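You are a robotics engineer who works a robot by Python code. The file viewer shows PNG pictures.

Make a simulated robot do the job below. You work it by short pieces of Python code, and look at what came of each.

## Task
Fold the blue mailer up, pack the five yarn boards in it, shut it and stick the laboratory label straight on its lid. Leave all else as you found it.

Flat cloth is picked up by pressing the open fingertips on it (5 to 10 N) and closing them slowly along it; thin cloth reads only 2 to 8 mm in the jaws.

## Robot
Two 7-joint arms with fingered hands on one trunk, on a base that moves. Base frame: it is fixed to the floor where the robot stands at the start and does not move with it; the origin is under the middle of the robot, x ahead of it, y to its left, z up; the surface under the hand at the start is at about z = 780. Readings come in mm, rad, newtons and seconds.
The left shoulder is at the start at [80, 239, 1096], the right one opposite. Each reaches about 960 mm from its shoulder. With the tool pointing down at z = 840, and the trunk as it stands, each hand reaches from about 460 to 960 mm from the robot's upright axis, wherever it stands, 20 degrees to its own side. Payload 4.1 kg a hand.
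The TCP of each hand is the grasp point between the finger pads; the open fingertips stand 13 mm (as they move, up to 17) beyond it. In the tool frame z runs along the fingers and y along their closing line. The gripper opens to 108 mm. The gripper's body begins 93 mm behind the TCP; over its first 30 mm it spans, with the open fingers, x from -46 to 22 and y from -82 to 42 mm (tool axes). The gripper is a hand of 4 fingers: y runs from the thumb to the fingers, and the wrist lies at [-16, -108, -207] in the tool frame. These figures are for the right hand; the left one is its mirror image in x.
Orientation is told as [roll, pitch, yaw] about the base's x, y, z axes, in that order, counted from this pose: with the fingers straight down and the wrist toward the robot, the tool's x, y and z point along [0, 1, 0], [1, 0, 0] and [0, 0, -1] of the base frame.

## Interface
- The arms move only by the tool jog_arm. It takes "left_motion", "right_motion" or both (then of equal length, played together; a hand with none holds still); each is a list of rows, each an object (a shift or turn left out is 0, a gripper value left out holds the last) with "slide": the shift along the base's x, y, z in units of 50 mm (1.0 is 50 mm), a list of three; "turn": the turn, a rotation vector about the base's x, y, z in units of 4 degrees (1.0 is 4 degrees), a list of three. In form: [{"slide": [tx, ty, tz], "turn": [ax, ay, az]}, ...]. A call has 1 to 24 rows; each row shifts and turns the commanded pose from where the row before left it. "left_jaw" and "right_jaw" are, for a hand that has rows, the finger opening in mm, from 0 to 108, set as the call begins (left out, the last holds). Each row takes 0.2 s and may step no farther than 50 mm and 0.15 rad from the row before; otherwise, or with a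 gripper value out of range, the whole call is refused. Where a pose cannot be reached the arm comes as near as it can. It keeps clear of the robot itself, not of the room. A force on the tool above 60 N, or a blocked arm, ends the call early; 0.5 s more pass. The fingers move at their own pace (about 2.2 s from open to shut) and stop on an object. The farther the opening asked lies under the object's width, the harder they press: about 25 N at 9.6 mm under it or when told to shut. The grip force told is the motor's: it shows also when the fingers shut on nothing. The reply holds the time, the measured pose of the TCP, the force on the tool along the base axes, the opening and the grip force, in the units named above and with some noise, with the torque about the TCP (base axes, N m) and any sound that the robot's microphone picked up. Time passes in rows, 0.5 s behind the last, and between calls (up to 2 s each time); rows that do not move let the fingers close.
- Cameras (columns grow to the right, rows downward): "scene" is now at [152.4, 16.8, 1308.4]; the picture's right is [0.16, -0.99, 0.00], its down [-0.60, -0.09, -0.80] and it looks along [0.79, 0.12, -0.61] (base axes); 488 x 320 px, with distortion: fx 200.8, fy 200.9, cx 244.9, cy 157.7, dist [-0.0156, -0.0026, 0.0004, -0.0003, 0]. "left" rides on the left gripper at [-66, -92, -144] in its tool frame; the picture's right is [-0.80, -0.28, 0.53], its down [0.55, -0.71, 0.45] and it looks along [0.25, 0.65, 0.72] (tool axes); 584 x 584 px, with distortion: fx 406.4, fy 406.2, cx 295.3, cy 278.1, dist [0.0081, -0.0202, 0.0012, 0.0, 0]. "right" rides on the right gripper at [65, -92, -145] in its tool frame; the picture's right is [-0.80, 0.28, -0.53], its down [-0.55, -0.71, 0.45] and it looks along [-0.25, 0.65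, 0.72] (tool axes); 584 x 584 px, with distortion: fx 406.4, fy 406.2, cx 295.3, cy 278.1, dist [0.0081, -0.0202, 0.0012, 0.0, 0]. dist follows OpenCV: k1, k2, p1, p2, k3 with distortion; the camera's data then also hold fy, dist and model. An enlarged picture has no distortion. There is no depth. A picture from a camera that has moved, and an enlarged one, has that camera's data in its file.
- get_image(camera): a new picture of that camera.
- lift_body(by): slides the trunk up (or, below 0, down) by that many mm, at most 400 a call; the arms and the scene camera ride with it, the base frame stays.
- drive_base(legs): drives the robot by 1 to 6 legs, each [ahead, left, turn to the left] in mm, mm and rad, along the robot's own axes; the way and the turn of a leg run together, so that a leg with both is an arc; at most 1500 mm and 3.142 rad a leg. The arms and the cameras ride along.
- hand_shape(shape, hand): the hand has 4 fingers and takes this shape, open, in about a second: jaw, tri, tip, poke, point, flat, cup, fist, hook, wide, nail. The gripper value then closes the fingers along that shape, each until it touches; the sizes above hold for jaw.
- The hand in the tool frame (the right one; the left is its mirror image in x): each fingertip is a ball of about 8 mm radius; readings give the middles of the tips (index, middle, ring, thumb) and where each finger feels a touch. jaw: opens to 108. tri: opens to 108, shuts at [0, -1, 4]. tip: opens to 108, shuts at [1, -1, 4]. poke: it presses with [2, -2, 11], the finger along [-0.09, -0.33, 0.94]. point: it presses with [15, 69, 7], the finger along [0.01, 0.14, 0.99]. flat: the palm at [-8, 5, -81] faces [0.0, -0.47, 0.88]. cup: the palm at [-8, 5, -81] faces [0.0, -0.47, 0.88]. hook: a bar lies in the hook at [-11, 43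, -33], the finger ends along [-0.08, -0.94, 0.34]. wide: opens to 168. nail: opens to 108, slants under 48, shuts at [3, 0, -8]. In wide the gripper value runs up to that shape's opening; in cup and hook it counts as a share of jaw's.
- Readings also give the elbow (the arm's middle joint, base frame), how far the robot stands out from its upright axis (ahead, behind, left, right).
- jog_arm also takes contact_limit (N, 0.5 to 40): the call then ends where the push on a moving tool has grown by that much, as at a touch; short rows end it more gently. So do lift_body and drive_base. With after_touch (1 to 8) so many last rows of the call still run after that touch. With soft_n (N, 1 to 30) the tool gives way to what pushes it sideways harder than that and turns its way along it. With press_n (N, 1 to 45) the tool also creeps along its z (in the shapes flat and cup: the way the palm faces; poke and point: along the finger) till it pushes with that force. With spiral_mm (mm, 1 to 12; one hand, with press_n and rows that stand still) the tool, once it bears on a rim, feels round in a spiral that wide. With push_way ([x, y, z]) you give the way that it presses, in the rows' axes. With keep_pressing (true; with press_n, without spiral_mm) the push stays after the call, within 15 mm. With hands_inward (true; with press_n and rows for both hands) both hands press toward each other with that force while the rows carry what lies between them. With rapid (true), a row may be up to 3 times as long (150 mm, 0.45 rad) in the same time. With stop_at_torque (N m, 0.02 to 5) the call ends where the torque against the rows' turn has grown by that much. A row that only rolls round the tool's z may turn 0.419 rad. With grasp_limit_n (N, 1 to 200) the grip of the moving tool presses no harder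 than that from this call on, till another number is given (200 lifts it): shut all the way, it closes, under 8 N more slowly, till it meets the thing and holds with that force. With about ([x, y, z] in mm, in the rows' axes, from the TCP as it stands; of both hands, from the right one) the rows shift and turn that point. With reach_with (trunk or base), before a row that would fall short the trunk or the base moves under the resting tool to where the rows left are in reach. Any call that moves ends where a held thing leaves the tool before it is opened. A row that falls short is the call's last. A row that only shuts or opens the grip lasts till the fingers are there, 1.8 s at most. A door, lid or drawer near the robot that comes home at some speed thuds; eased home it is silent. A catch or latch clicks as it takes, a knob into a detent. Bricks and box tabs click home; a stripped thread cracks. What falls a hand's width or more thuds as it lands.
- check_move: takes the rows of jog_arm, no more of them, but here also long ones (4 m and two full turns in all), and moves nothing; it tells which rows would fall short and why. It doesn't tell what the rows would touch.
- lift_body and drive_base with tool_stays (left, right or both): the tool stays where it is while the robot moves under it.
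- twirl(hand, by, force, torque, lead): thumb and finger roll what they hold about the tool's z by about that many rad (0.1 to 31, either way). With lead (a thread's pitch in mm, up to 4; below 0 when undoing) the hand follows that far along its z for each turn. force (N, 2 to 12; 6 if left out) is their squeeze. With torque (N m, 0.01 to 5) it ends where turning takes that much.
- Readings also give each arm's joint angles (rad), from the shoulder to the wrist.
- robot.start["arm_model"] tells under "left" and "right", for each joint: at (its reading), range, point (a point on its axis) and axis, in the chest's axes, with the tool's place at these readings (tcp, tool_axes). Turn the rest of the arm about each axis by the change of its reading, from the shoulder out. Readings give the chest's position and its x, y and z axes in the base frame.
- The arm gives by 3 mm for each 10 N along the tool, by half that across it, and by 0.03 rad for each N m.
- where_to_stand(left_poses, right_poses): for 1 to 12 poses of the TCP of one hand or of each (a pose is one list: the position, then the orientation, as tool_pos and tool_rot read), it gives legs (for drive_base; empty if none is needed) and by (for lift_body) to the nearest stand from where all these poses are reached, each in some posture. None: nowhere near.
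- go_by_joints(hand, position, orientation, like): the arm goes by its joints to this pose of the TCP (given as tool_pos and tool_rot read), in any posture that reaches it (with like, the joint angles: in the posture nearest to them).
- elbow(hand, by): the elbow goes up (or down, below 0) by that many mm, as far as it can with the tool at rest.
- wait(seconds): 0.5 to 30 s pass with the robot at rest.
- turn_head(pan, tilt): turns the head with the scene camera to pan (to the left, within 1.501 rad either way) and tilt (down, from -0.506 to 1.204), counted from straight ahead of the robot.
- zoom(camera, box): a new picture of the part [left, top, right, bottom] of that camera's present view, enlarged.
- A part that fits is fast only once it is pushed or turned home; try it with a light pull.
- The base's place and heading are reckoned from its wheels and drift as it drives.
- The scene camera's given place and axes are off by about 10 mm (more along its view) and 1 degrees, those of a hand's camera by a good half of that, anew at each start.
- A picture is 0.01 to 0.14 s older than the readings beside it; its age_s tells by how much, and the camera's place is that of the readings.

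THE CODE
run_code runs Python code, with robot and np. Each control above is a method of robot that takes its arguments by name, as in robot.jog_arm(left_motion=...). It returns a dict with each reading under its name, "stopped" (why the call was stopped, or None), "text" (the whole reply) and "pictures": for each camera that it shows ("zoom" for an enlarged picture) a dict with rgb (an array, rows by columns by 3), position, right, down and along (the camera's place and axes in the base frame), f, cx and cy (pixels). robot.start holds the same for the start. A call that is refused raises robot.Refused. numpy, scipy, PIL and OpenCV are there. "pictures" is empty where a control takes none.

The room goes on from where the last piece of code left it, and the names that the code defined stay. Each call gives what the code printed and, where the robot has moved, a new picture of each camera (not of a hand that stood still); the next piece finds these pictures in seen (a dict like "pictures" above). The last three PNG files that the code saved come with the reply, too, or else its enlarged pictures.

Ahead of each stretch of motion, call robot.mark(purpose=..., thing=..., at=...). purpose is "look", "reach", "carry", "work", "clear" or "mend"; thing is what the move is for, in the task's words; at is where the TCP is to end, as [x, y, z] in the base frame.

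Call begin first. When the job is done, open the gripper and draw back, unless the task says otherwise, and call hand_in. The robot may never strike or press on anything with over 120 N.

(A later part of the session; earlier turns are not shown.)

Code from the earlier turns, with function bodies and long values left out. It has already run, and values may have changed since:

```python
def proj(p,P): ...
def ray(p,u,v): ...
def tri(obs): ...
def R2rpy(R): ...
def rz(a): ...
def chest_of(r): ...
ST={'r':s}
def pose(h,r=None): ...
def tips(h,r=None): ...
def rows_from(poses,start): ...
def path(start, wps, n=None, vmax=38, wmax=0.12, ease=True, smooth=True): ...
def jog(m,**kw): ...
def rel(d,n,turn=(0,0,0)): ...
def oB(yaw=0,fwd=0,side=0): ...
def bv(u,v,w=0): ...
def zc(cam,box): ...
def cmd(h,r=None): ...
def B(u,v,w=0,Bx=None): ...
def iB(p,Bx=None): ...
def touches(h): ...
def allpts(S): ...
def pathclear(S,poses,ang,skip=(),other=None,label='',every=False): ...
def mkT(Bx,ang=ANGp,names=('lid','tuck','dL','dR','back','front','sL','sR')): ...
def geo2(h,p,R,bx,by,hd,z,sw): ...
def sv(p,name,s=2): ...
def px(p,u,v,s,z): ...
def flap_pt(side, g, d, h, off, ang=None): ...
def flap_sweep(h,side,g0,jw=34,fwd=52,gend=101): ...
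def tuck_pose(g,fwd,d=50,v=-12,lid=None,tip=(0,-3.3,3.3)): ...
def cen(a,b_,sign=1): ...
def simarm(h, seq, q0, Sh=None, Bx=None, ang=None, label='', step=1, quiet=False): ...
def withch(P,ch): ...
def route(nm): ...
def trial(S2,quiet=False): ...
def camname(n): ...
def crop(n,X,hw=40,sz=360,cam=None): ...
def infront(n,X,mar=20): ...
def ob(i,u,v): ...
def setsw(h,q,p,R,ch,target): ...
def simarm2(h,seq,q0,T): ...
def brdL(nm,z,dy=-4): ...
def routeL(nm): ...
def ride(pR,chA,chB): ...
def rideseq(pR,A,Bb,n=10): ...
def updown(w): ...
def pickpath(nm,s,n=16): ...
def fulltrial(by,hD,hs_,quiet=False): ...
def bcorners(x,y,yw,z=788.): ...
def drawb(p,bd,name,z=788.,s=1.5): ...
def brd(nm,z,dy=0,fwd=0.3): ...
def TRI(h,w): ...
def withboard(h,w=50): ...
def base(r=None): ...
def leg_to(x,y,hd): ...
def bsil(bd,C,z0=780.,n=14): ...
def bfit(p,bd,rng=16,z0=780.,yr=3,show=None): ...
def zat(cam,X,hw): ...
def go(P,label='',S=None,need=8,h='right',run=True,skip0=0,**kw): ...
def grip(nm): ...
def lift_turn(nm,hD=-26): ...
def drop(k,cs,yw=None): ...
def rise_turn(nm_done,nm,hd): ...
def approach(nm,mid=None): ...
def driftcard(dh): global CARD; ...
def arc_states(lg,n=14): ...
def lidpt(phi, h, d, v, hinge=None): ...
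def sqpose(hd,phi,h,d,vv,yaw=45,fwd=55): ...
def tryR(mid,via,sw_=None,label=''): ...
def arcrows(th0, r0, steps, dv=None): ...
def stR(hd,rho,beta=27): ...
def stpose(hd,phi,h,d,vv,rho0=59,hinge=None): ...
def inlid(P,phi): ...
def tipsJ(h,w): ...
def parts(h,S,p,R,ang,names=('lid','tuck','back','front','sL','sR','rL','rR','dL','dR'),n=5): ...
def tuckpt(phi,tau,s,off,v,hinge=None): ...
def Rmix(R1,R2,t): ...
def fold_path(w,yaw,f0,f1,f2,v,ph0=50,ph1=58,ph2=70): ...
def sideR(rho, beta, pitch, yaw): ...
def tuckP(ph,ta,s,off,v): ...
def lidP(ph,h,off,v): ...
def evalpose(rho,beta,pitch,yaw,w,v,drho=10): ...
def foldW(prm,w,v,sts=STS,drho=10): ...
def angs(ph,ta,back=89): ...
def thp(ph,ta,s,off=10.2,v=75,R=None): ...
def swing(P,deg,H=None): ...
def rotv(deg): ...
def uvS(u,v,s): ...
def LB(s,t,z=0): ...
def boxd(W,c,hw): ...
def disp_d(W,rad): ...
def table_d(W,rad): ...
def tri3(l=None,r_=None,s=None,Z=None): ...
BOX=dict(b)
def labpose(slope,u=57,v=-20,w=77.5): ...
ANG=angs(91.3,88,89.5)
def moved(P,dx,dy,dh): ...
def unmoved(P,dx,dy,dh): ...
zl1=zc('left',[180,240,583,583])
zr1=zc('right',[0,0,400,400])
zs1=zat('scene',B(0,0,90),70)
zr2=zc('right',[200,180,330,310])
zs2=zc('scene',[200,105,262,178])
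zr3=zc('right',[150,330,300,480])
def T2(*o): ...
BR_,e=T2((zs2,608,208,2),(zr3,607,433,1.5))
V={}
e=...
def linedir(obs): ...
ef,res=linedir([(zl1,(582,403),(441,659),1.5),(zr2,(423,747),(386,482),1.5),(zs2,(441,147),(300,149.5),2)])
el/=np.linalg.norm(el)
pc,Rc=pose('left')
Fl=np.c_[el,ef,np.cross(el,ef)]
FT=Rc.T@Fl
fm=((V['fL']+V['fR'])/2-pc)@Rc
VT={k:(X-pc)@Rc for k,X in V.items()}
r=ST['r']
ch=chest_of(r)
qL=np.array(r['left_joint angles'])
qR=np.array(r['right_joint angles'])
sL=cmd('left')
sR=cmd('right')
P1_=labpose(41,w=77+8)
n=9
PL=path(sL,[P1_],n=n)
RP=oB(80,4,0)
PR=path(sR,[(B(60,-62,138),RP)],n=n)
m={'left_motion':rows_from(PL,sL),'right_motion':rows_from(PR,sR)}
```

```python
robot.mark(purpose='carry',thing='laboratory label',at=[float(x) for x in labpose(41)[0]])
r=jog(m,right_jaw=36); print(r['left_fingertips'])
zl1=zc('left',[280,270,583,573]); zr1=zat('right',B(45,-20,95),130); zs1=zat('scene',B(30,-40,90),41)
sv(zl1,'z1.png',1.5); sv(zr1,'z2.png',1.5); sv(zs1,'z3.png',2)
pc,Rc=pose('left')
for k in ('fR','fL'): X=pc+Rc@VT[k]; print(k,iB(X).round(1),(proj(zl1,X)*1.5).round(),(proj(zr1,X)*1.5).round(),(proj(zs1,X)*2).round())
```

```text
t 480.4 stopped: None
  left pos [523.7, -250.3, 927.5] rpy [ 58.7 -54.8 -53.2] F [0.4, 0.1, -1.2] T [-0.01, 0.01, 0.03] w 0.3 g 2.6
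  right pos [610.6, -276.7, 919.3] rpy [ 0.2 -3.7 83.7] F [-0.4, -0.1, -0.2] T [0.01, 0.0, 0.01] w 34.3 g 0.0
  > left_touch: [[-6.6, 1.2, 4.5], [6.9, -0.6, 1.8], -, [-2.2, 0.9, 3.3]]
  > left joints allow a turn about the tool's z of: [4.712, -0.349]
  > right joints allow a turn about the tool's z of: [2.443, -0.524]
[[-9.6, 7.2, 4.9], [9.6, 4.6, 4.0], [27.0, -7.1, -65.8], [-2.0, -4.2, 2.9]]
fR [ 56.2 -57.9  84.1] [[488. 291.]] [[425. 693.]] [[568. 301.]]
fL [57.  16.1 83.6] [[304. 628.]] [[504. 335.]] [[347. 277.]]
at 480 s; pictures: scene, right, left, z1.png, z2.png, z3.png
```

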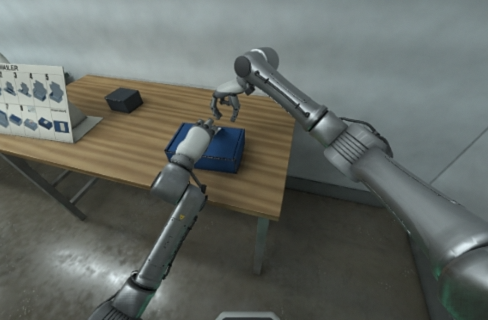

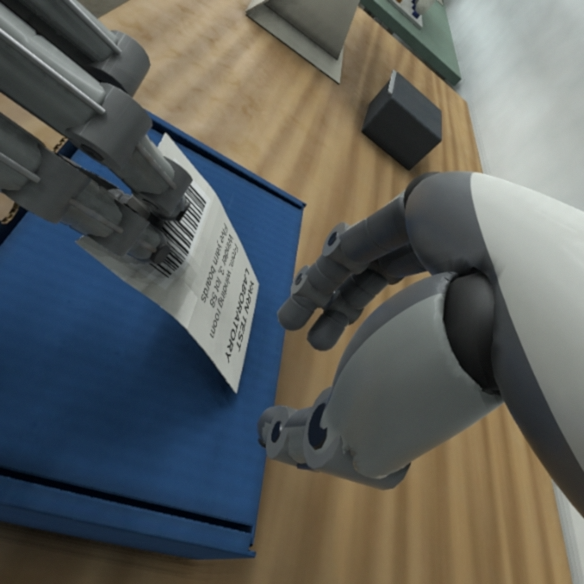

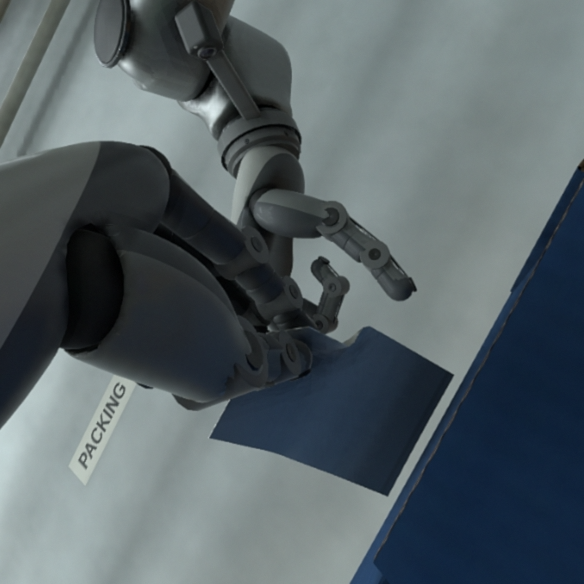

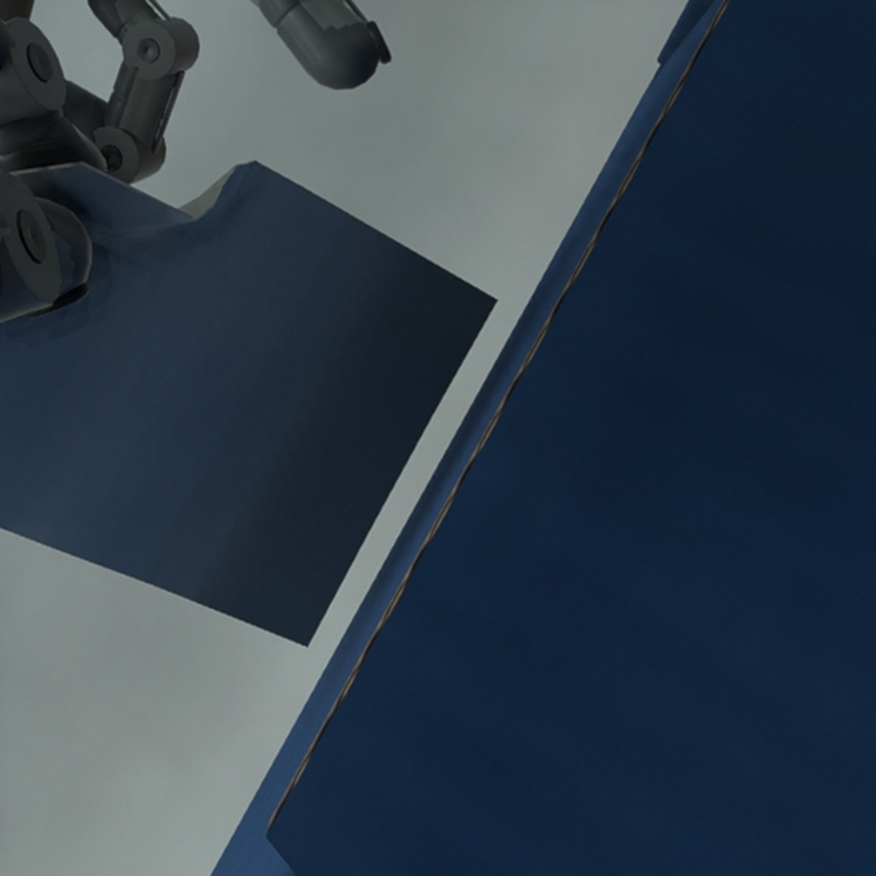

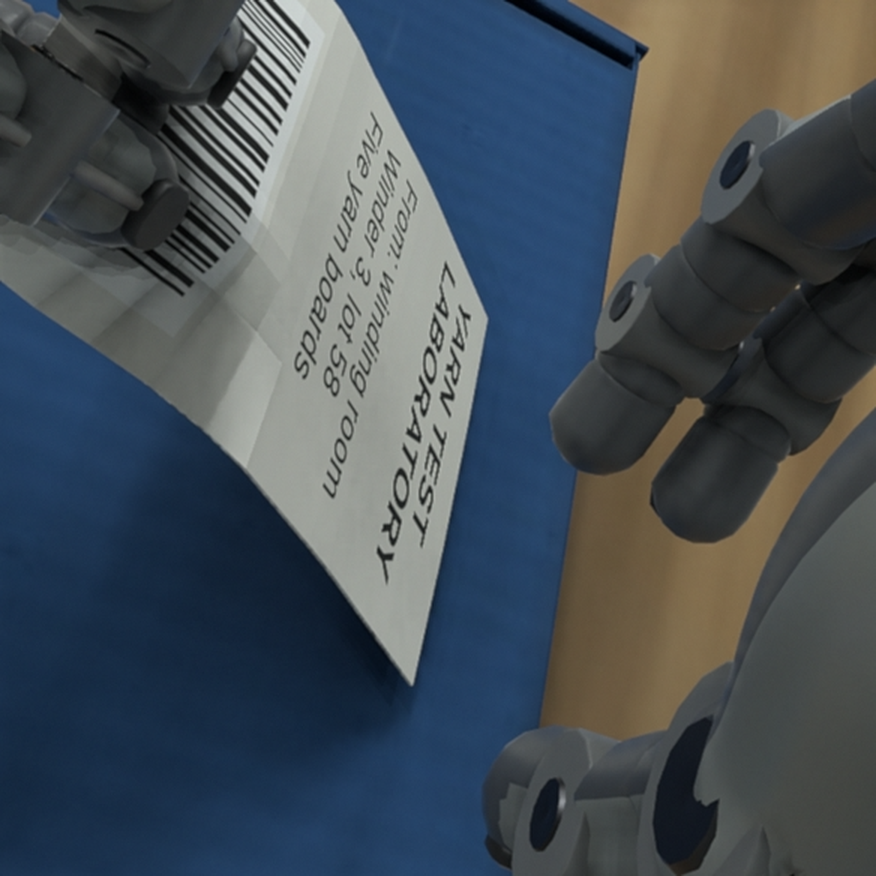

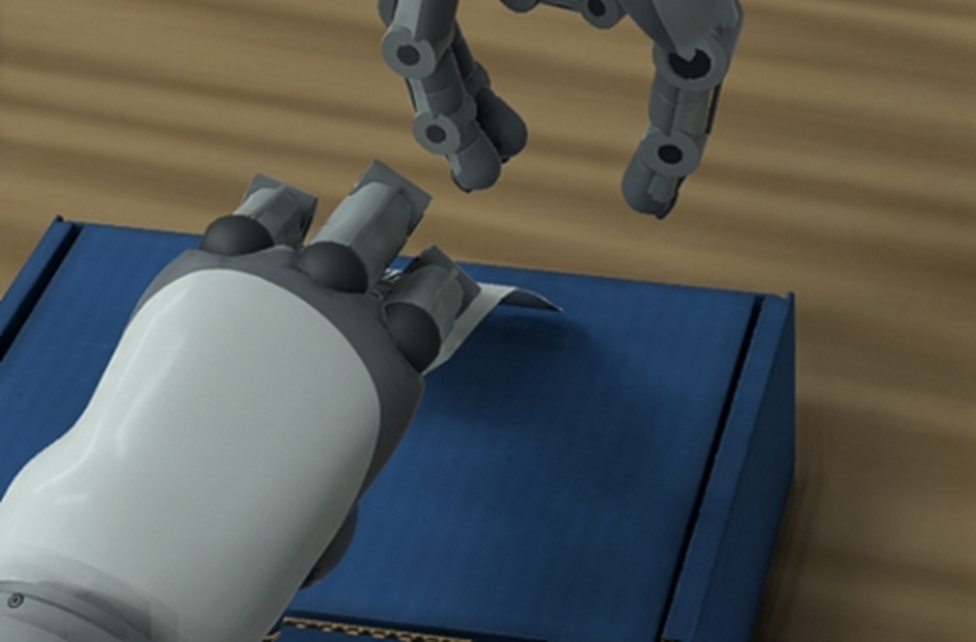

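```python
V={}
for k,o in [('fR',((zl1,497,300,1.5),(zr1,412,685,1.5),(zs1,564,311,2))),('fL',((zl1,308,646,1.5),(zr1,487,319,1.5))),('v2',((zl1,252,161,1.5),(zr1,247,467,1.5)))]:
    X,e=T2(*o); V[k]=X; print(k,iB(X).round(1),np.round(e,1))
ef,res=linedir([(zl1,(497,300),(308,646),1.5),(zr1,(412,685),(487,319),1.5)])
eb,res=linedir([(zl1,(657,66),(211,875),1.5),(zr1,(540,730),(637,65),1.5),(zs1,(756,294),(80,224),2)])
for nm,e_ in (('label',ef),('back',eb)): print(nm,'yaw',np.degrees(np.arctan2(-e_[0],e_[1])).round(2),'roll',np.degrees(np.arcsin(e_[2])).round(2))
print(res)
print('BL',iB(T2((zr1,649,48,1.5),(zs1,57,216,2))[0]).round(1))
print('back edge pts',iB(px(zr1,540,730,1.5,858.7)).round(1),iB(px(zr1,637,65,1.5,858.7)).round(1))
print('scene lid back corners',iB(px(zs1,756,294,2,858.7)).round(1),iB(px(zs1,80,224,2,858.7)).round(1))
```

```text
fR [ 54.2 -56.8  82.1] [0.4 0.4 0.3]
fL [53.4 18.  81.9] [0.8 0.8]
v2 [  9.2 -56.8 125.6] [0.2 0.2]
label yaw 4.31 roll -0.43
back yaw 3.88 roll -0.12
[ 0.08  0.11 -0.17]
BL [ 82.2 127.8  76.8]
back edge pts [ 81.1 -53.8  76.9] [ 79.7 119.4  76.9]
scene lid back corners [  79.4 -114.1   76.9] [ 78.7 118.   76.9]
at 480 s; pictures: none, as the robot has not moved
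```

```python
sL=cmd('left'); pc,Rc=pose('left'); fmw=(V['fL']+V['fR'])/2
Rz_=rz(-0.4); E=B(56.3,-19.6,76.8)
rel0=Rz_@(sL[0]-fmw); R_0=Rz_@sL[1]
def lay(da,dr,shrink=0):
    return (E+rotv(da)@rel0*(1-shrink/np.linalg.norm(rel0)),rotv(dr)@R_0)
print(iB(lay(0,0)[0]),iB(lay(16,5,1)[0]))
P=[((sL[0]+lay(0,0)[0])/2,R_0),lay(0,0),lay(1.5,0.8),lay(3.5,1.6),lay(5.5,2.4),lay(7,3,0.2),lay(8,3.3,0.3)]
print(parts('left',TRI('left',0),*lay(16,5,1),ANG), table_d(allpts(TRI('left',0))[:,:3]@lay(16,5,1)[1].T+lay(16,5,1)[0],allpts(TRI('left',0))[:,3]).min())
robot.mark(purpose='carry',thing='laboratory label',at=[float(x) for x in P[-1][0]])
r=go(P,'lay',S=TRI('left',0),h='left'); print(r['left_fingertips'])
zl2=zc('left',[280,250,583,553]); zr2=zat('right',B(30,-20,90),150); zs2=zat('scene',B(30,-40,90),41)
sv(zl2,'z1.png',1.5); sv(zr2,'z2.png',1.5); sv(zs2,'z3.png',2)
for v_ in (-57.3,17.7): X=B(56.3,v_,77); print((proj(zl2,X)*1.5).round(),(proj(zr2,X)*1.5).round(),(proj(zs2,X)*2).round())
```

```text
[-23.24 -28.6  140.5 ] [-36.8  -28.52 115.72]
[(6.8, 'thumb', 'front', '10/21'), (34.6, 'index', 'lid', '16/17'), (44.0, 'middle', 'lid', '18/19'), (56.4, 'ring', 'front', '15/18'), (61.7, 'palm', 'front', '20/42')] 17.02474832509126
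lay q [ 0.1   0.13 -0.33  1.85 -0.4  -0.01  0.02] sw [  9. 463.] elb [ -29. -229.  770.] {'card': (581, 5), 'box': (122, 1), 'table': (66, 6), 'hcard': (585, 6), 'hbox': (21, 6), 'hdisp': (549, 1), 'wall': (538, 1), 'marg': (53, 6), 'err': (0, 6)}
t 482.3 stopped: None
  left pos [517.1, -249.7, 912.8] rpy [ 63.8 -56.3 -57.7] F [0.2, -0.5, -0.7] T [0.0, 0.0, 0.03] w 0.3 g 3.3
  > left_touch: [[-5.3, 0.8, 3.5], [6.5, -1.3, 1.7], -, [-2.7, 0.7, 4.0]]
  > left joints allow a turn about the tool's z of: [4.538, -0.349]
  q [0.098, 0.136, -0.335, 1.873, -0.408, -0.031, 0.021] [  9. 457.] elbow [-29.6, -226.6, 770.2]
[[-9.6, 7.2, 4.9], [9.6, 4.6, 4.0], [27.0, -7.1, -65.8], [-2.0, -4.2, 2.9]]
[[470. 343.]] [[490. 685.]] [[569. 319.]]
[[284. 679.]] [[559. 373.]] [[345. 294.]]
at 482 s; pictures: scene, left, z1.png, z2.png, z3.png
```

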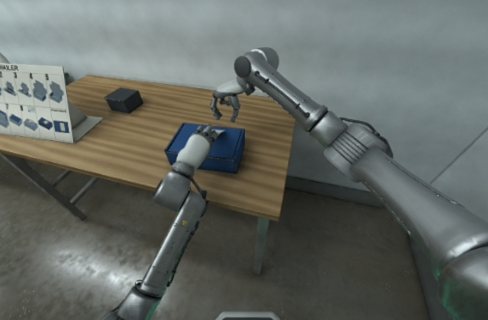

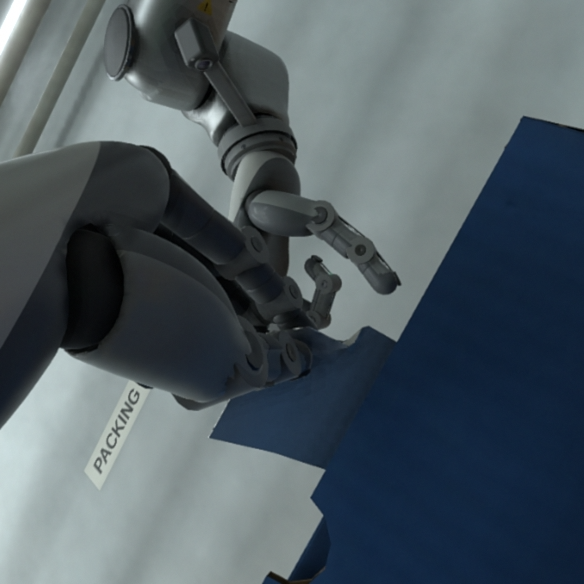

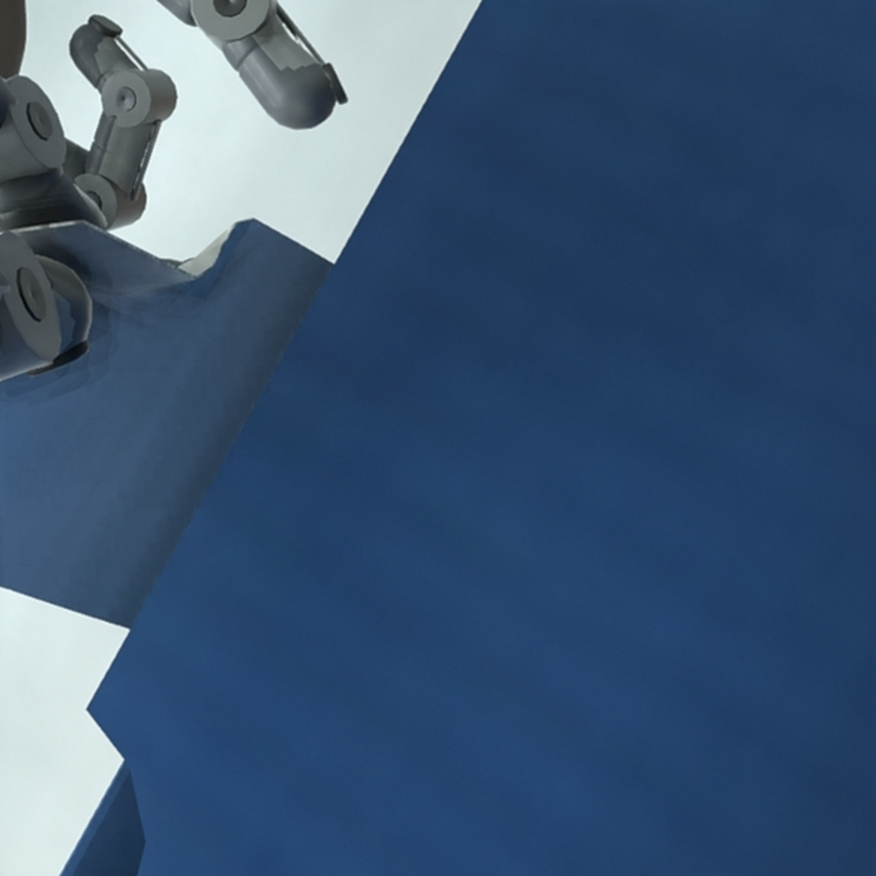

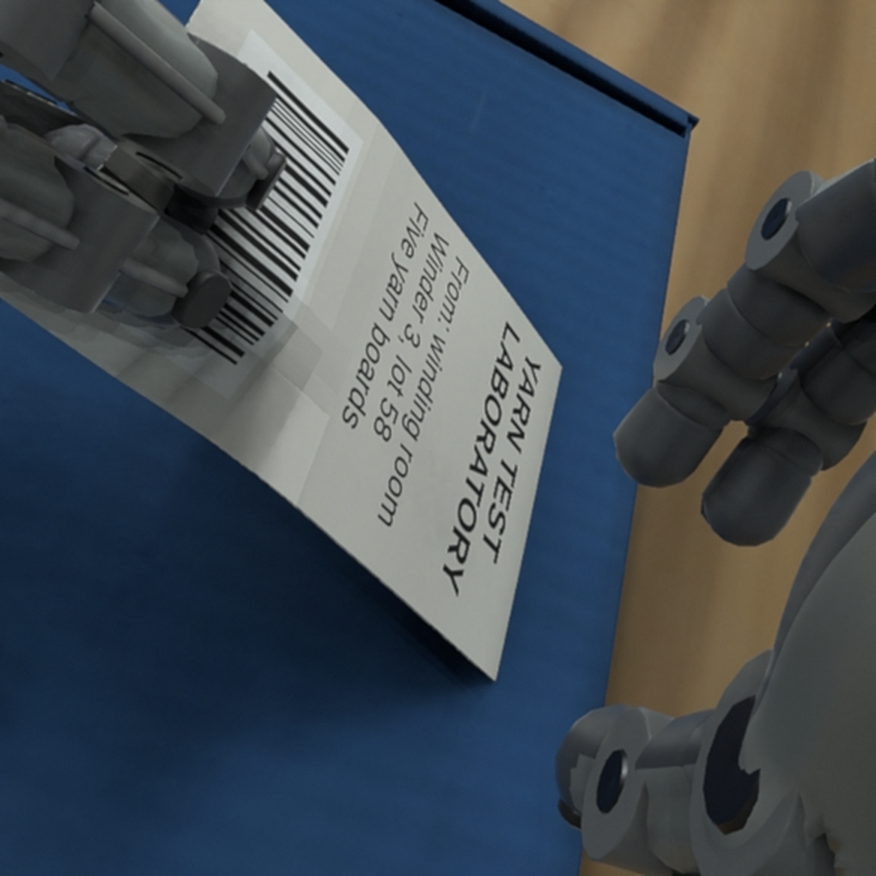

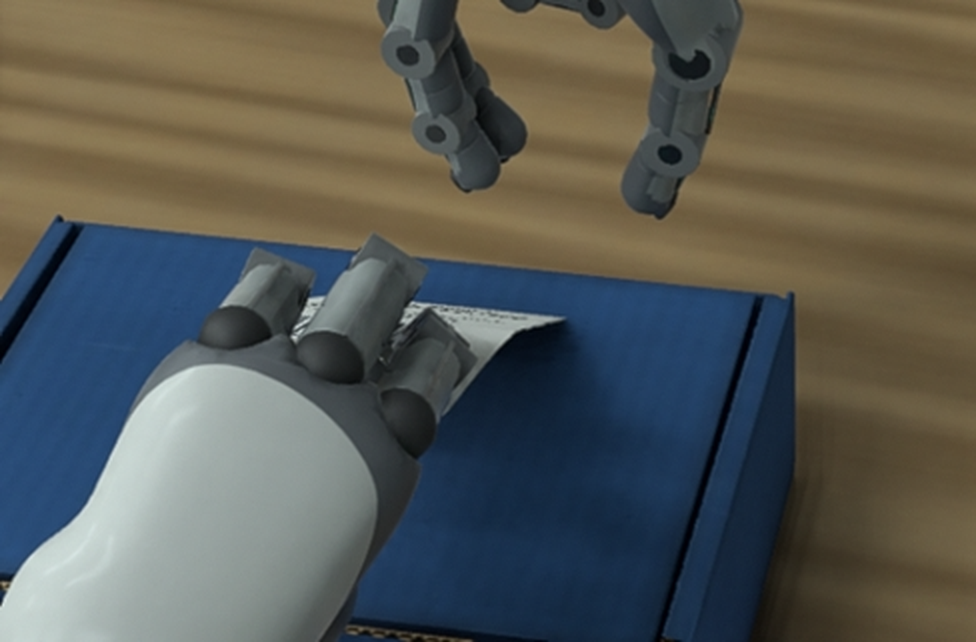

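```python
r=ST['r']; ch=chest_of(r); qL=np.array(r['left_joint angles']); qR=np.array(r['right_joint angles']); sL=cmd('left'); sR=cmd('right')
PL=[lay(9,3.5,0.4),lay(10.8,3.9,0.7),lay(12.6,4.2,1.0),lay(14.2,4.4,1.4),lay(15.2,4.5,1.7),lay(15.6,4.5,1.9)]
RP=oB(81,1.5,0); pP=B(44,-19,89.5)
PR=path(sR,[(pP+bv(4,-8,28),RP),(pP+[0,0,11],RP)],n=6)
pathclear(TRI('left',0),PL,ANG,label='L',other=(TRI('right',36),PR)); pathclear(TRI('right',36),PR+[(pP,RP)],ANG,label='R',other=(TRI('left',0),PL))
simarm('left',withch(PL,ch),qL,Sh=TRI('left',0),ang=ANG); simarm('right',withch(PR,ch),qR,Sh=TRI('right',36),ang=ANG)
m={'left_motion':rows_from(PL,sL),'right_motion':rows_from(PR,sR)}
t=robot.check_move(**m)['text']; print(t[:22]); assert 'fall short' not in t
robot.mark(purpose='work',thing='laboratory label',at=[float(x) for x in pP])
r=jog(m); print(r['left_fingertips']); print(iB(tips('right')).round(1))
zr2=zc('right',[60,150,400,490]); zs2=zat('scene',B(30,-40,90),41)
sv(zr2,'z2.png',1.5); sv(zs2,'z3.png',2)
for v_ in (-57.3,17.7): X=B(56.3,v_,77); print((proj(zr2,X)*1.5).round(),(proj(zs2,X)*2).round())
```

```text
L [(0, 19.4, 'thumb', 'front'), (1, 16.2, 'thumb', 'front'), (2, 12.9, 'thumb', 'front'), (3, 10.1, 'thumb', 'front'), (4, 8.2, 'thumb', 'front'), (5, 7.5, 'thumb', 'front')]
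R [(0, 46.3, 'thumb', 'lid'), (1, 41.3, 'thumb', 'lid'), (2, 34.5, 'thumb', 'lid'), (3, 26.4, 'thumb', 'lid'), (4, 17.5, 'thumb', 'lid'), (5, 12.4, 'thumb', 'lid'), (6, 1.4, 'thumb', 'lid')]
 q [ 0.07  0.1  -0.31  1.82 -0.41  0.06 -0.01] sw [  7. 471.] elb [ -37. -240.  767.] {'card': (580, 5), 'box': (124, 0), 'table': (53, 5), 'hcard': (584, 3), 'hbox': (8, 5), 'hdisp': (551, 0), 'wall': (547, 0), 'marg': (50, 5), 'err': (0, 5)}
 q [ 1.21  0.14 -0.72  1.07  1.14 -1.21 -0.34] sw [ 44. 680.] elb [ 382. -611. 1029.] {'card': (678, 5), 'box': (176, 5), 'table': (187, 5), 'hcard': (552, 5), 'hbox': (12, 5), 'hdisp': (470, 5), 'wall': (418, 0), 'marg': (54, 5), 'err': (0, 5)}
every row is in reach

t 484.0 stopped: None
  left pos [514.0, -249.0, 897.0] rpy [ 66.5 -56.9 -60. ] F [0.8, 0.4, 0.2] T [-0.02, 0.0, -0.04] w 0.3 g 3.3
  right pos [593.1, -235.7, 882.2] rpy [-0.2 -1.7 84.5] F [-0.8, -1.1, -0.3] T [-0.04, 0.0, 0.03] w 34.3 g 0.0
  > left_touch: [[-5.1, 0.5, 3.8], [7.6, -1.2, 1.8], -, [-2.3, 1.1, 3.8]]
  > left joints allow a turn about the tool's z of: [4.538, -0.175]
  > right joints allow a turn about the tool's z of: [2.094, -0.349]
[[-9.6, 7.2, 4.9], [9.6, 4.6, 4.0], [27.0, -7.1, -65.8], [-2.0, -4.2, 2.9]]
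[[ 39.9   9.3  97. ]
 [ 58.1   5.5  97.3]
 [ 69.2 -31.4 159.2]
 [ 42.9 -44.5  97.3]]
[[577. 834.]] [[569. 319.]]
[[635. 458.]] [[345. 295.]]
at 484 s; pictures: scene, right, left, z2.png, z3.png
```

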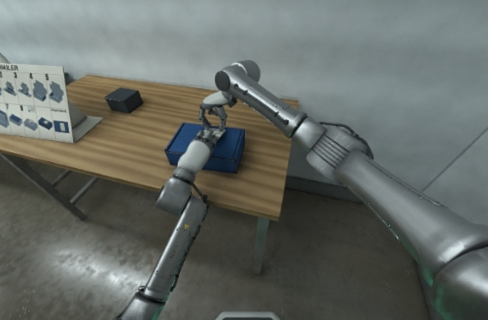

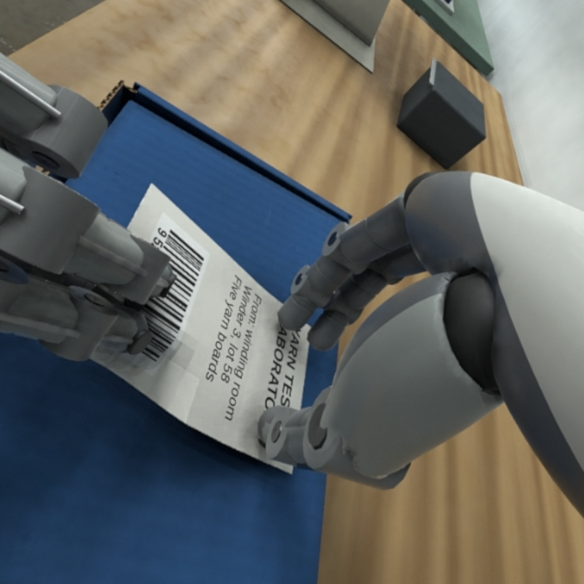

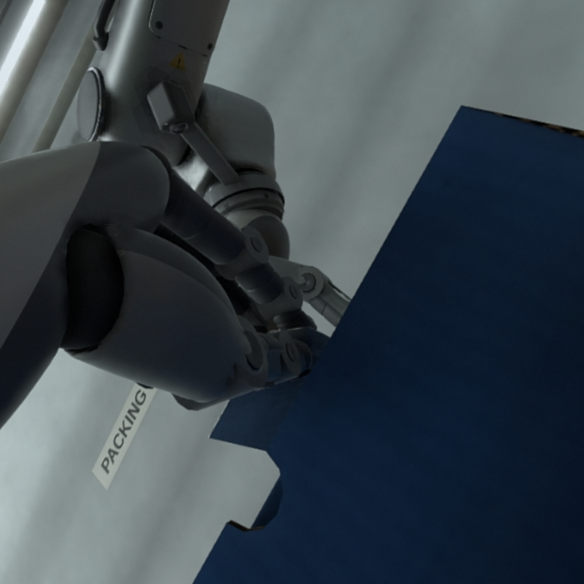

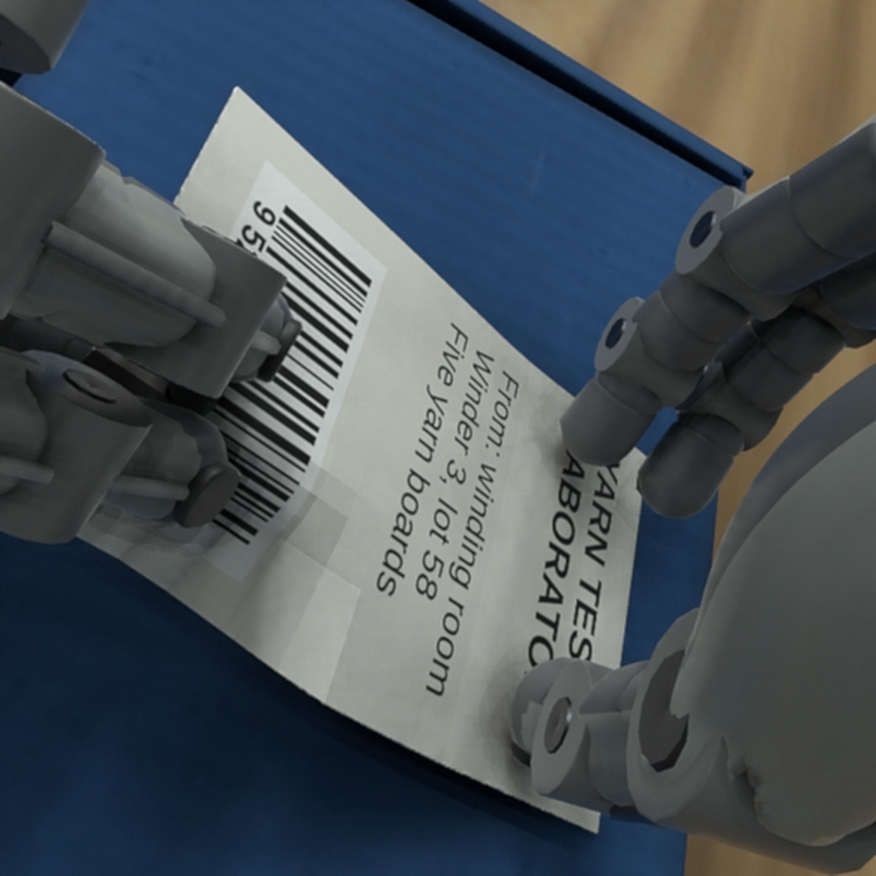

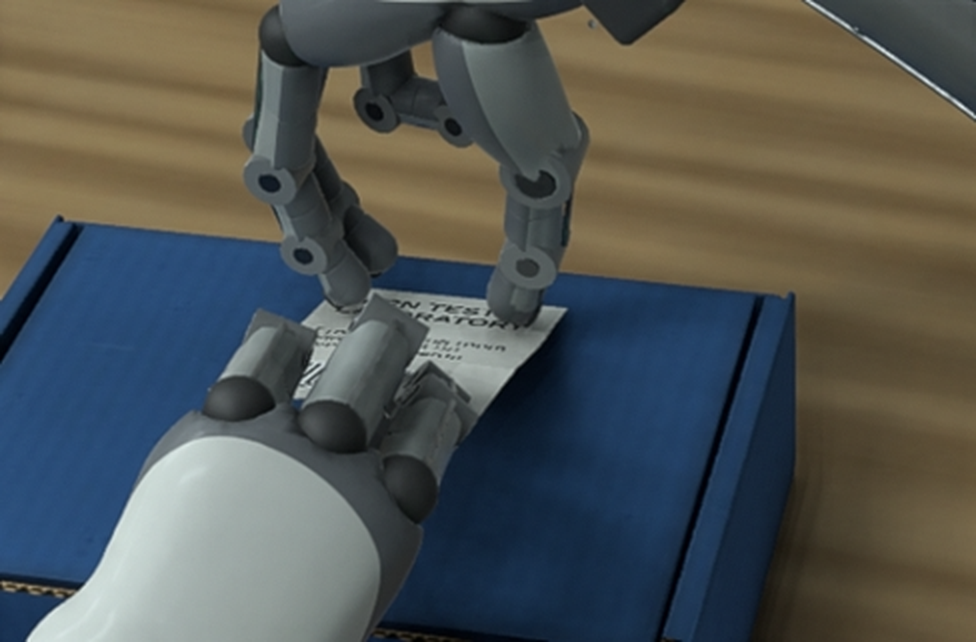

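```python
X,e=T2((zr2,598,834,1.5),(zs2,567,307,2)); print('fR',iB(X).round(1),np.round(e,1))
ef,res=linedir([(zr2,(598,834),(640,500),1.5),(zs2,(567,307),(377,289),2)]); print('yaw',np.degrees(np.arctan2(-ef[0],ef[1])).round(2),'roll',np.degrees(np.arcsin(ef[2])).round(2))
for w_ in (77.5,79,81): print(w_,'fL',iB(px(zr2,646,455,1.5,781.8+w_)).round(1))
zr3=zc('right',[240,280,360,400]); sv(zr3,'z1.png',1.5)
zs3=zat('scene',B(45,-20,80),20); sv(zs3,'z2.png',2)
```

```text
fR [ 58.5 -56.7  80.2] [0.4 0.4]
yaw 4.86 roll 0.13
77.5 fL [58.6 19.5 77.5]
79 fL [57.7 18.4 79. ]
81 fL [56.6 17.  81. ]
at 484 s; pictures: z1.png, z2.png
```

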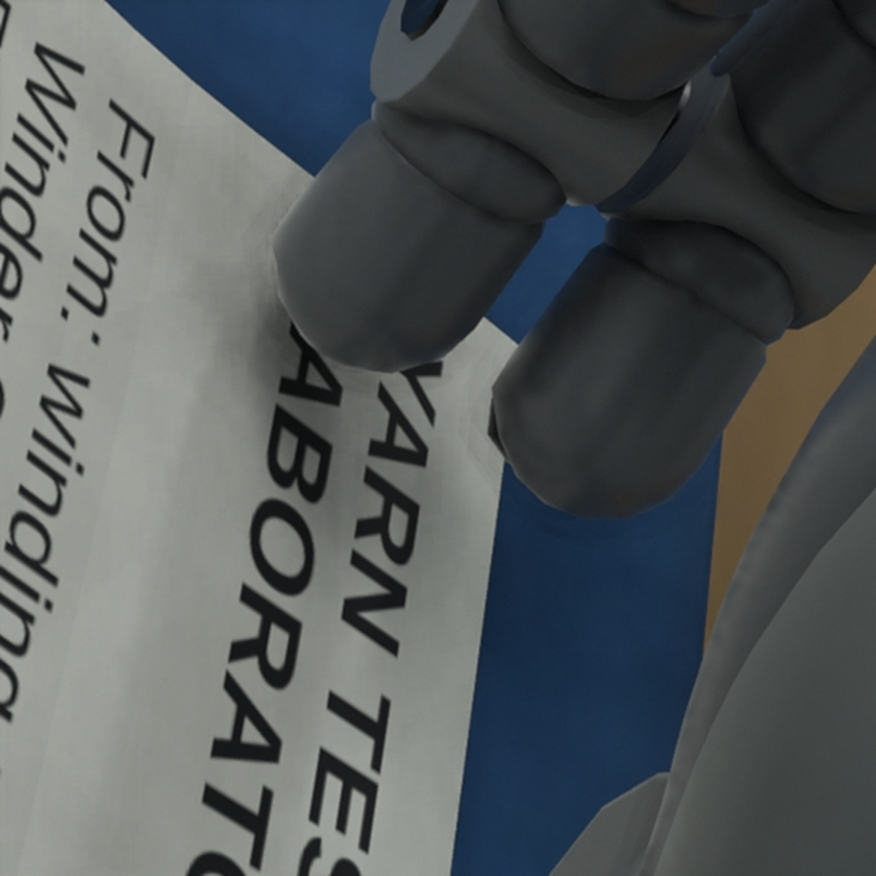

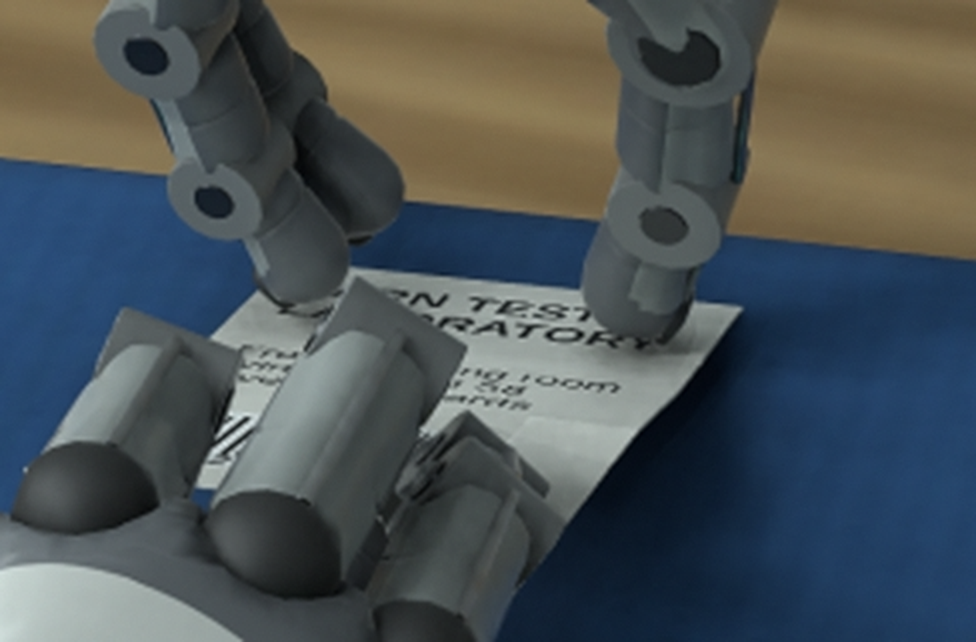

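```python
robot.mark(purpose='work',thing='laboratory label',at=[float(x) for x in pP])
r=jog({'right_motion':rel([0,0,-10],3)+rel([0,0,-6],4)},contact_limit=7)
print(iB(pose('right')[0]).round(1)); touches('right'); print(r['left_fingertips'])
zr2=zc('right',[60,150,400,490]); zs2=zat('scene',B(30,-40,90),30)
sv(zr2,'z2.png',1.5); sv(zs2,'z3.png',2)
```

```text
t 485.9 stopped: stopped in row 7 (right hand): the force on the tool changed by as much as was asked; the commanded pose now lies on the row's line, as far along as the tool got
  left pos [513.5, -251.1, 896.8] rpy [ 66.5 -56.9 -60. ] F [1.3, -0.6, -0.9] T [0.0, 0.01, 0.0] w 0.3 g 2.5
  right pos [592.3, -236.1, 871.9] rpy [-0.2 -1.5 84.4] F [0.0, 0.2, 1.4] T [-0.01, 0.0, 0.01] w 36.3 g 0.0
  > left_touch: [[-6.7, 1.2, 2.9], [7.8, -0.5, 0.0], -, [-2.0, 0.4, 3.9]]
  > right_touch: [-, -, -, [2.0, -30.2, 13.1]]
  > right joints allow a turn about the tool's z of: [2.094, -0.349]
  > stopped in row 7 (right hand): the force on the tool changed by as much as was asked; the commanded pose now lies on the row's line, as far along as the tool got
[ 43.7 -19.1  90.1]
  touches(box) right [None, None, None, [37.0, -48.2, 76.2]]
[[-9.6, 7.2, 4.9], [9.6, 4.6, 4.0], [27.0, -7.1, -65.8], [-2.0, -4.2, 2.9]]
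at 486 s; pictures: scene, right, z2.png, z3.png
```

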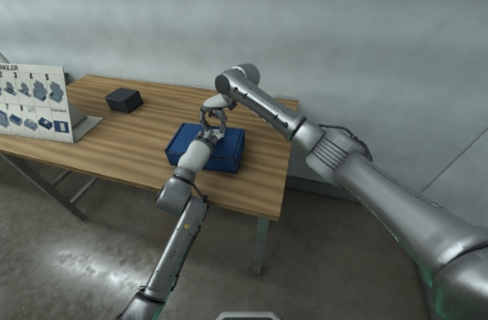

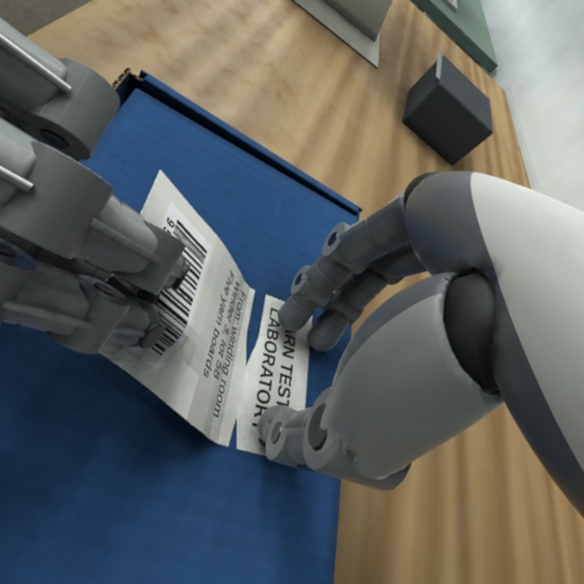

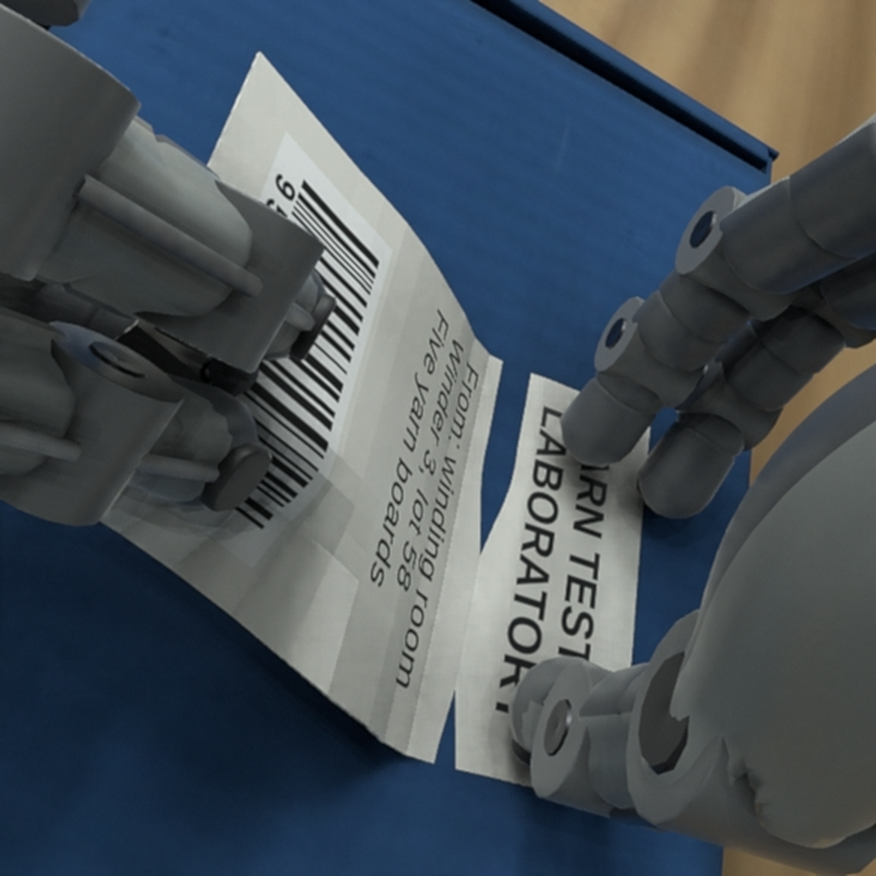

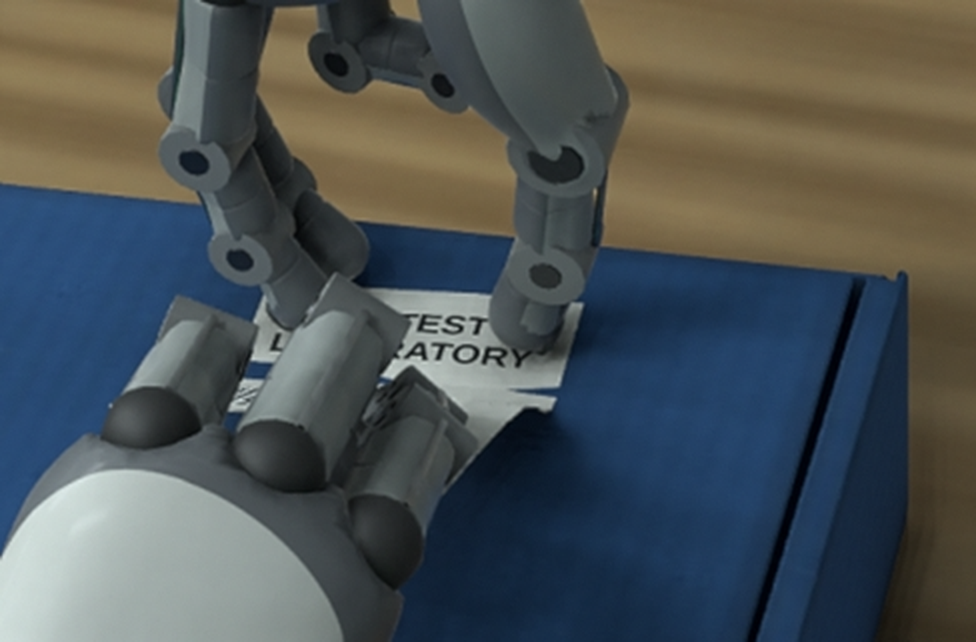

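```python
sL=cmd('left')
P=[(sL[0]+bv(*d),sL[1]) for d in [(0,0,0.5),(-3,0,1.5),(-11,0,2.5),(-21,1,4),(-31,3,7),(-39,6,11),(-43,9,14)]]
pathclear(TRI('left',16),P,ANG,label='L')
robot.mark(purpose='clear',thing='laboratory label',at=[float(x) for x in P[-1][0]])
r=go(P,'out',S=TRI('left',16),h='left',left_jaw=16); touches('right'); print(r['right_ft_force'])
zr2=zc('right',[40,150,400,510]); zs2=zat('scene',B(0,-30,90),36)
sv(zr2,'z2.png',1.5); sv(zs2,'z3.png',2)
```

```text
L [(0, 4.5, 'thumb', 'front'), (1, 5.6, 'thumb', 'front'), (2, 6.6, 'thumb', 'front'), (3, 8.4, 'thumb', 'front'), (4, 11.9, 'thumb', 'front'), (5, 18.6, 'thumb', 'front'), (6, 23.6, 'thumb', 'front')]
out q [-0.01  0.16 -0.33  1.96 -0.42  0.02  0.02] sw [ 10. 431.] elb [ -76. -227.  764.] {'card': (580, 0), 'box': (126, 0), 'table': (52, 0), 'hcard': (584, 0), 'hbox': (5, 0), 'hdisp': (550, 0), 'wall': (549, 0), 'marg': (50, 0), 'err': (0, 6)}
t 489.5 stopped: None
  left pos [470.9, -245.0, 909.7] rpy [ 66.5 -56.9 -60. ] F [-0.2, -0.1, 0.6] T [-0.01, 0.02, 0.01] w 16.9 g 0.1
  > left_touch: [-, -, -, [2.8, -10.0, 4.9]]
  > right_touch: [-, -, -, [1.9, -29.7, 13.3]]
  > left joints allow a turn about the tool's z of: [4.363, -0.349]
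  q [-0.017, 0.159, -0.335, 1.969, -0.422, 0.017, 0.016] [ 10. 430.] elbow [-76.7, -228.8, 764.4]
  touches(box) right [None, None, None, [37.2, -47.8, 76.2]]
[-0.5, -0.5, 1.4]
at 490 s; pictures: scene, left, z2.png, z3.png
```

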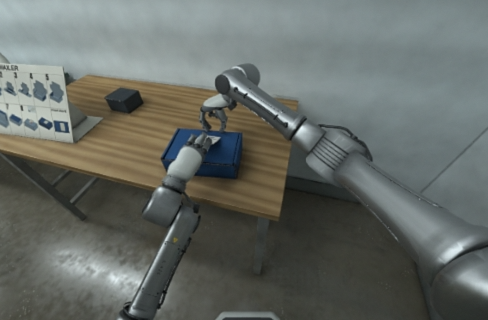

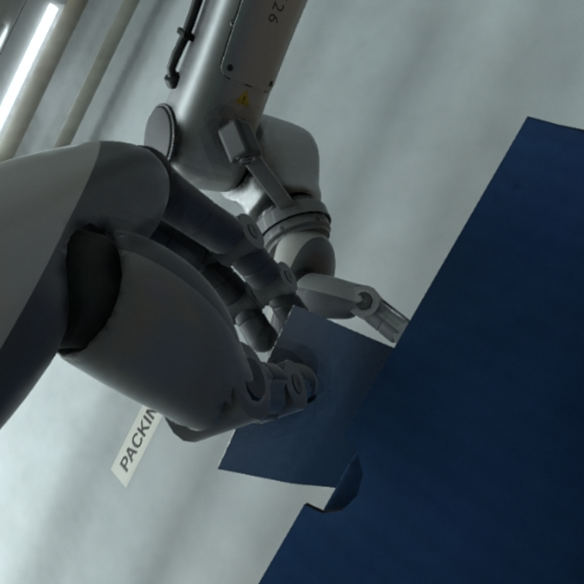

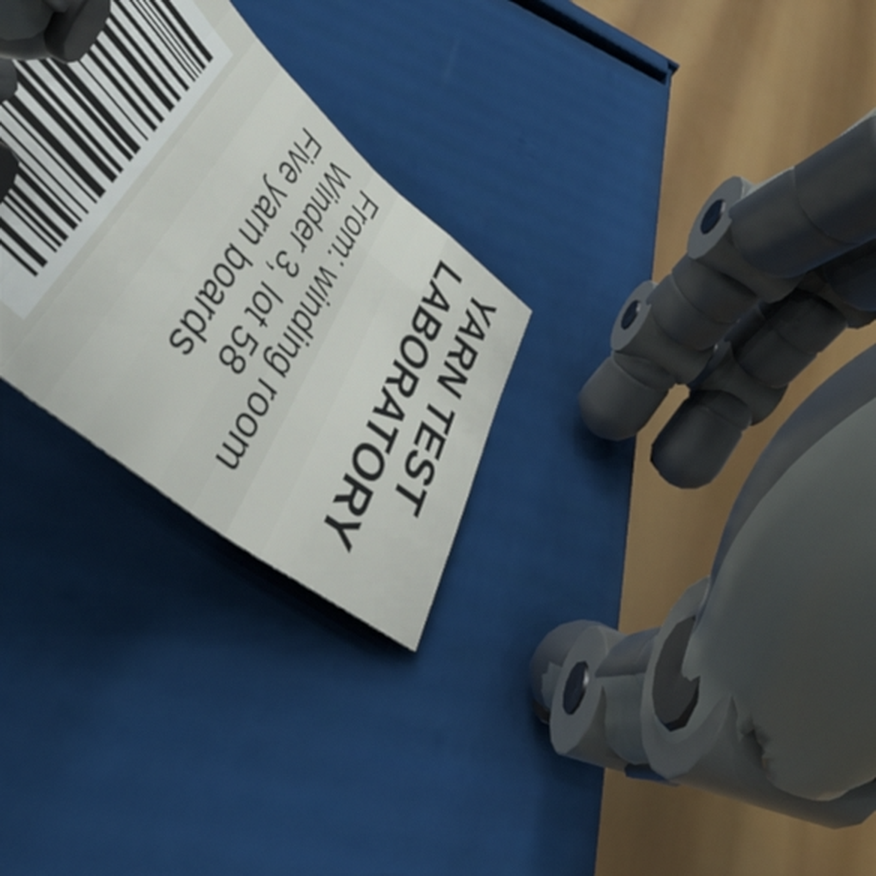

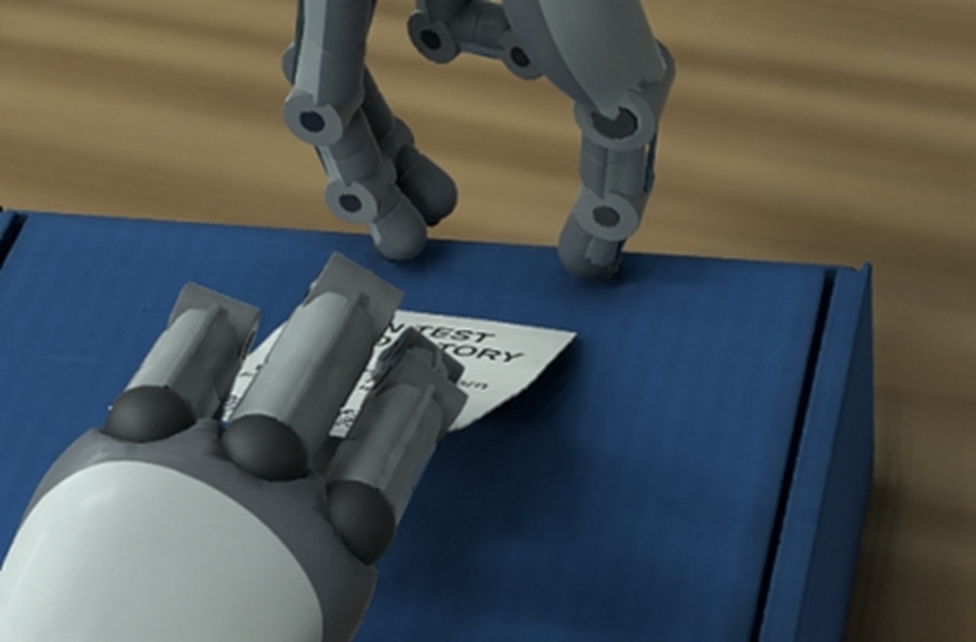

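```python
zr3=zc('right',[0,0,583,583]); sv(zr3,'z1.png',1.5)
zs3=zc('scene',[150,105,260,190]); sv(zs3,'z2.png',2)
zl3=zc('left',[180,260,440,520]); sv(zl3,'z3.png',1.5)
BR_=px(zs2,870,263,2,858.5); BL_=px(zr2,679,66,1.5,858.5); print(BR_.round(1),BL_.round(1),np.linalg.norm(BR_-BL_))
X,e=T2((zr2,416,651,1.5),(zs2,577,332,2)); print('fR',X.round(1),np.round(e,1))
for z in (858,860,863): print('fL',px(zr2,532,311,1.5,z).round(1),np.linalg.norm(px(zr2,532,311,1.5,z)-X))
l1=px(zs2,22,212,2,858.5); l2=px(zs2,823,266,2,858.5); print('back yaw scene',np.degrees(np.arctan2(l2[0]-l1[0],l1[1]-l2[1])))
l1=px(zr2,670,85,1.5,858.5); l2=px(zr2,596,875,1.5,858.5); print('back yaw right',np.degrees(np.arctan2(l2[0]-l1[0],l1[1]-l2[1])))
print(ST['r']['left_fingertips'],tips('left').round(1))
```

```text
[ 613.7 -336.1  858.5] [582.9 -83.4 858.5] 254.59401311979462
fR [ 564.8 -266.6  859.8] [0.1 0.1]
fL [ 565.2 -189.9  858. ] 76.72508527105013
fL [ 564.6 -191.6  860. ] 75.0687396803836
fL [ 563.7 -194.   863. ] 72.69542791207643
back yaw scene 7.2010008905739324
back yaw right 7.436932302099503
[[-9.7, 16.3, 4.2], [10.2, 14.8, 4.3], [26.7, -7.6, -59.5], [0.0, -16.1, 3.1]] [[ 479.8 -260.4  917.6]
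 [ 478.7 -242.5  926.3]
 [ 410.6 -228.4  929.7]
 [ 469.5 -236.9  895.5]]
at 490 s; pictures: z1.png, z2.png, z3.png
```

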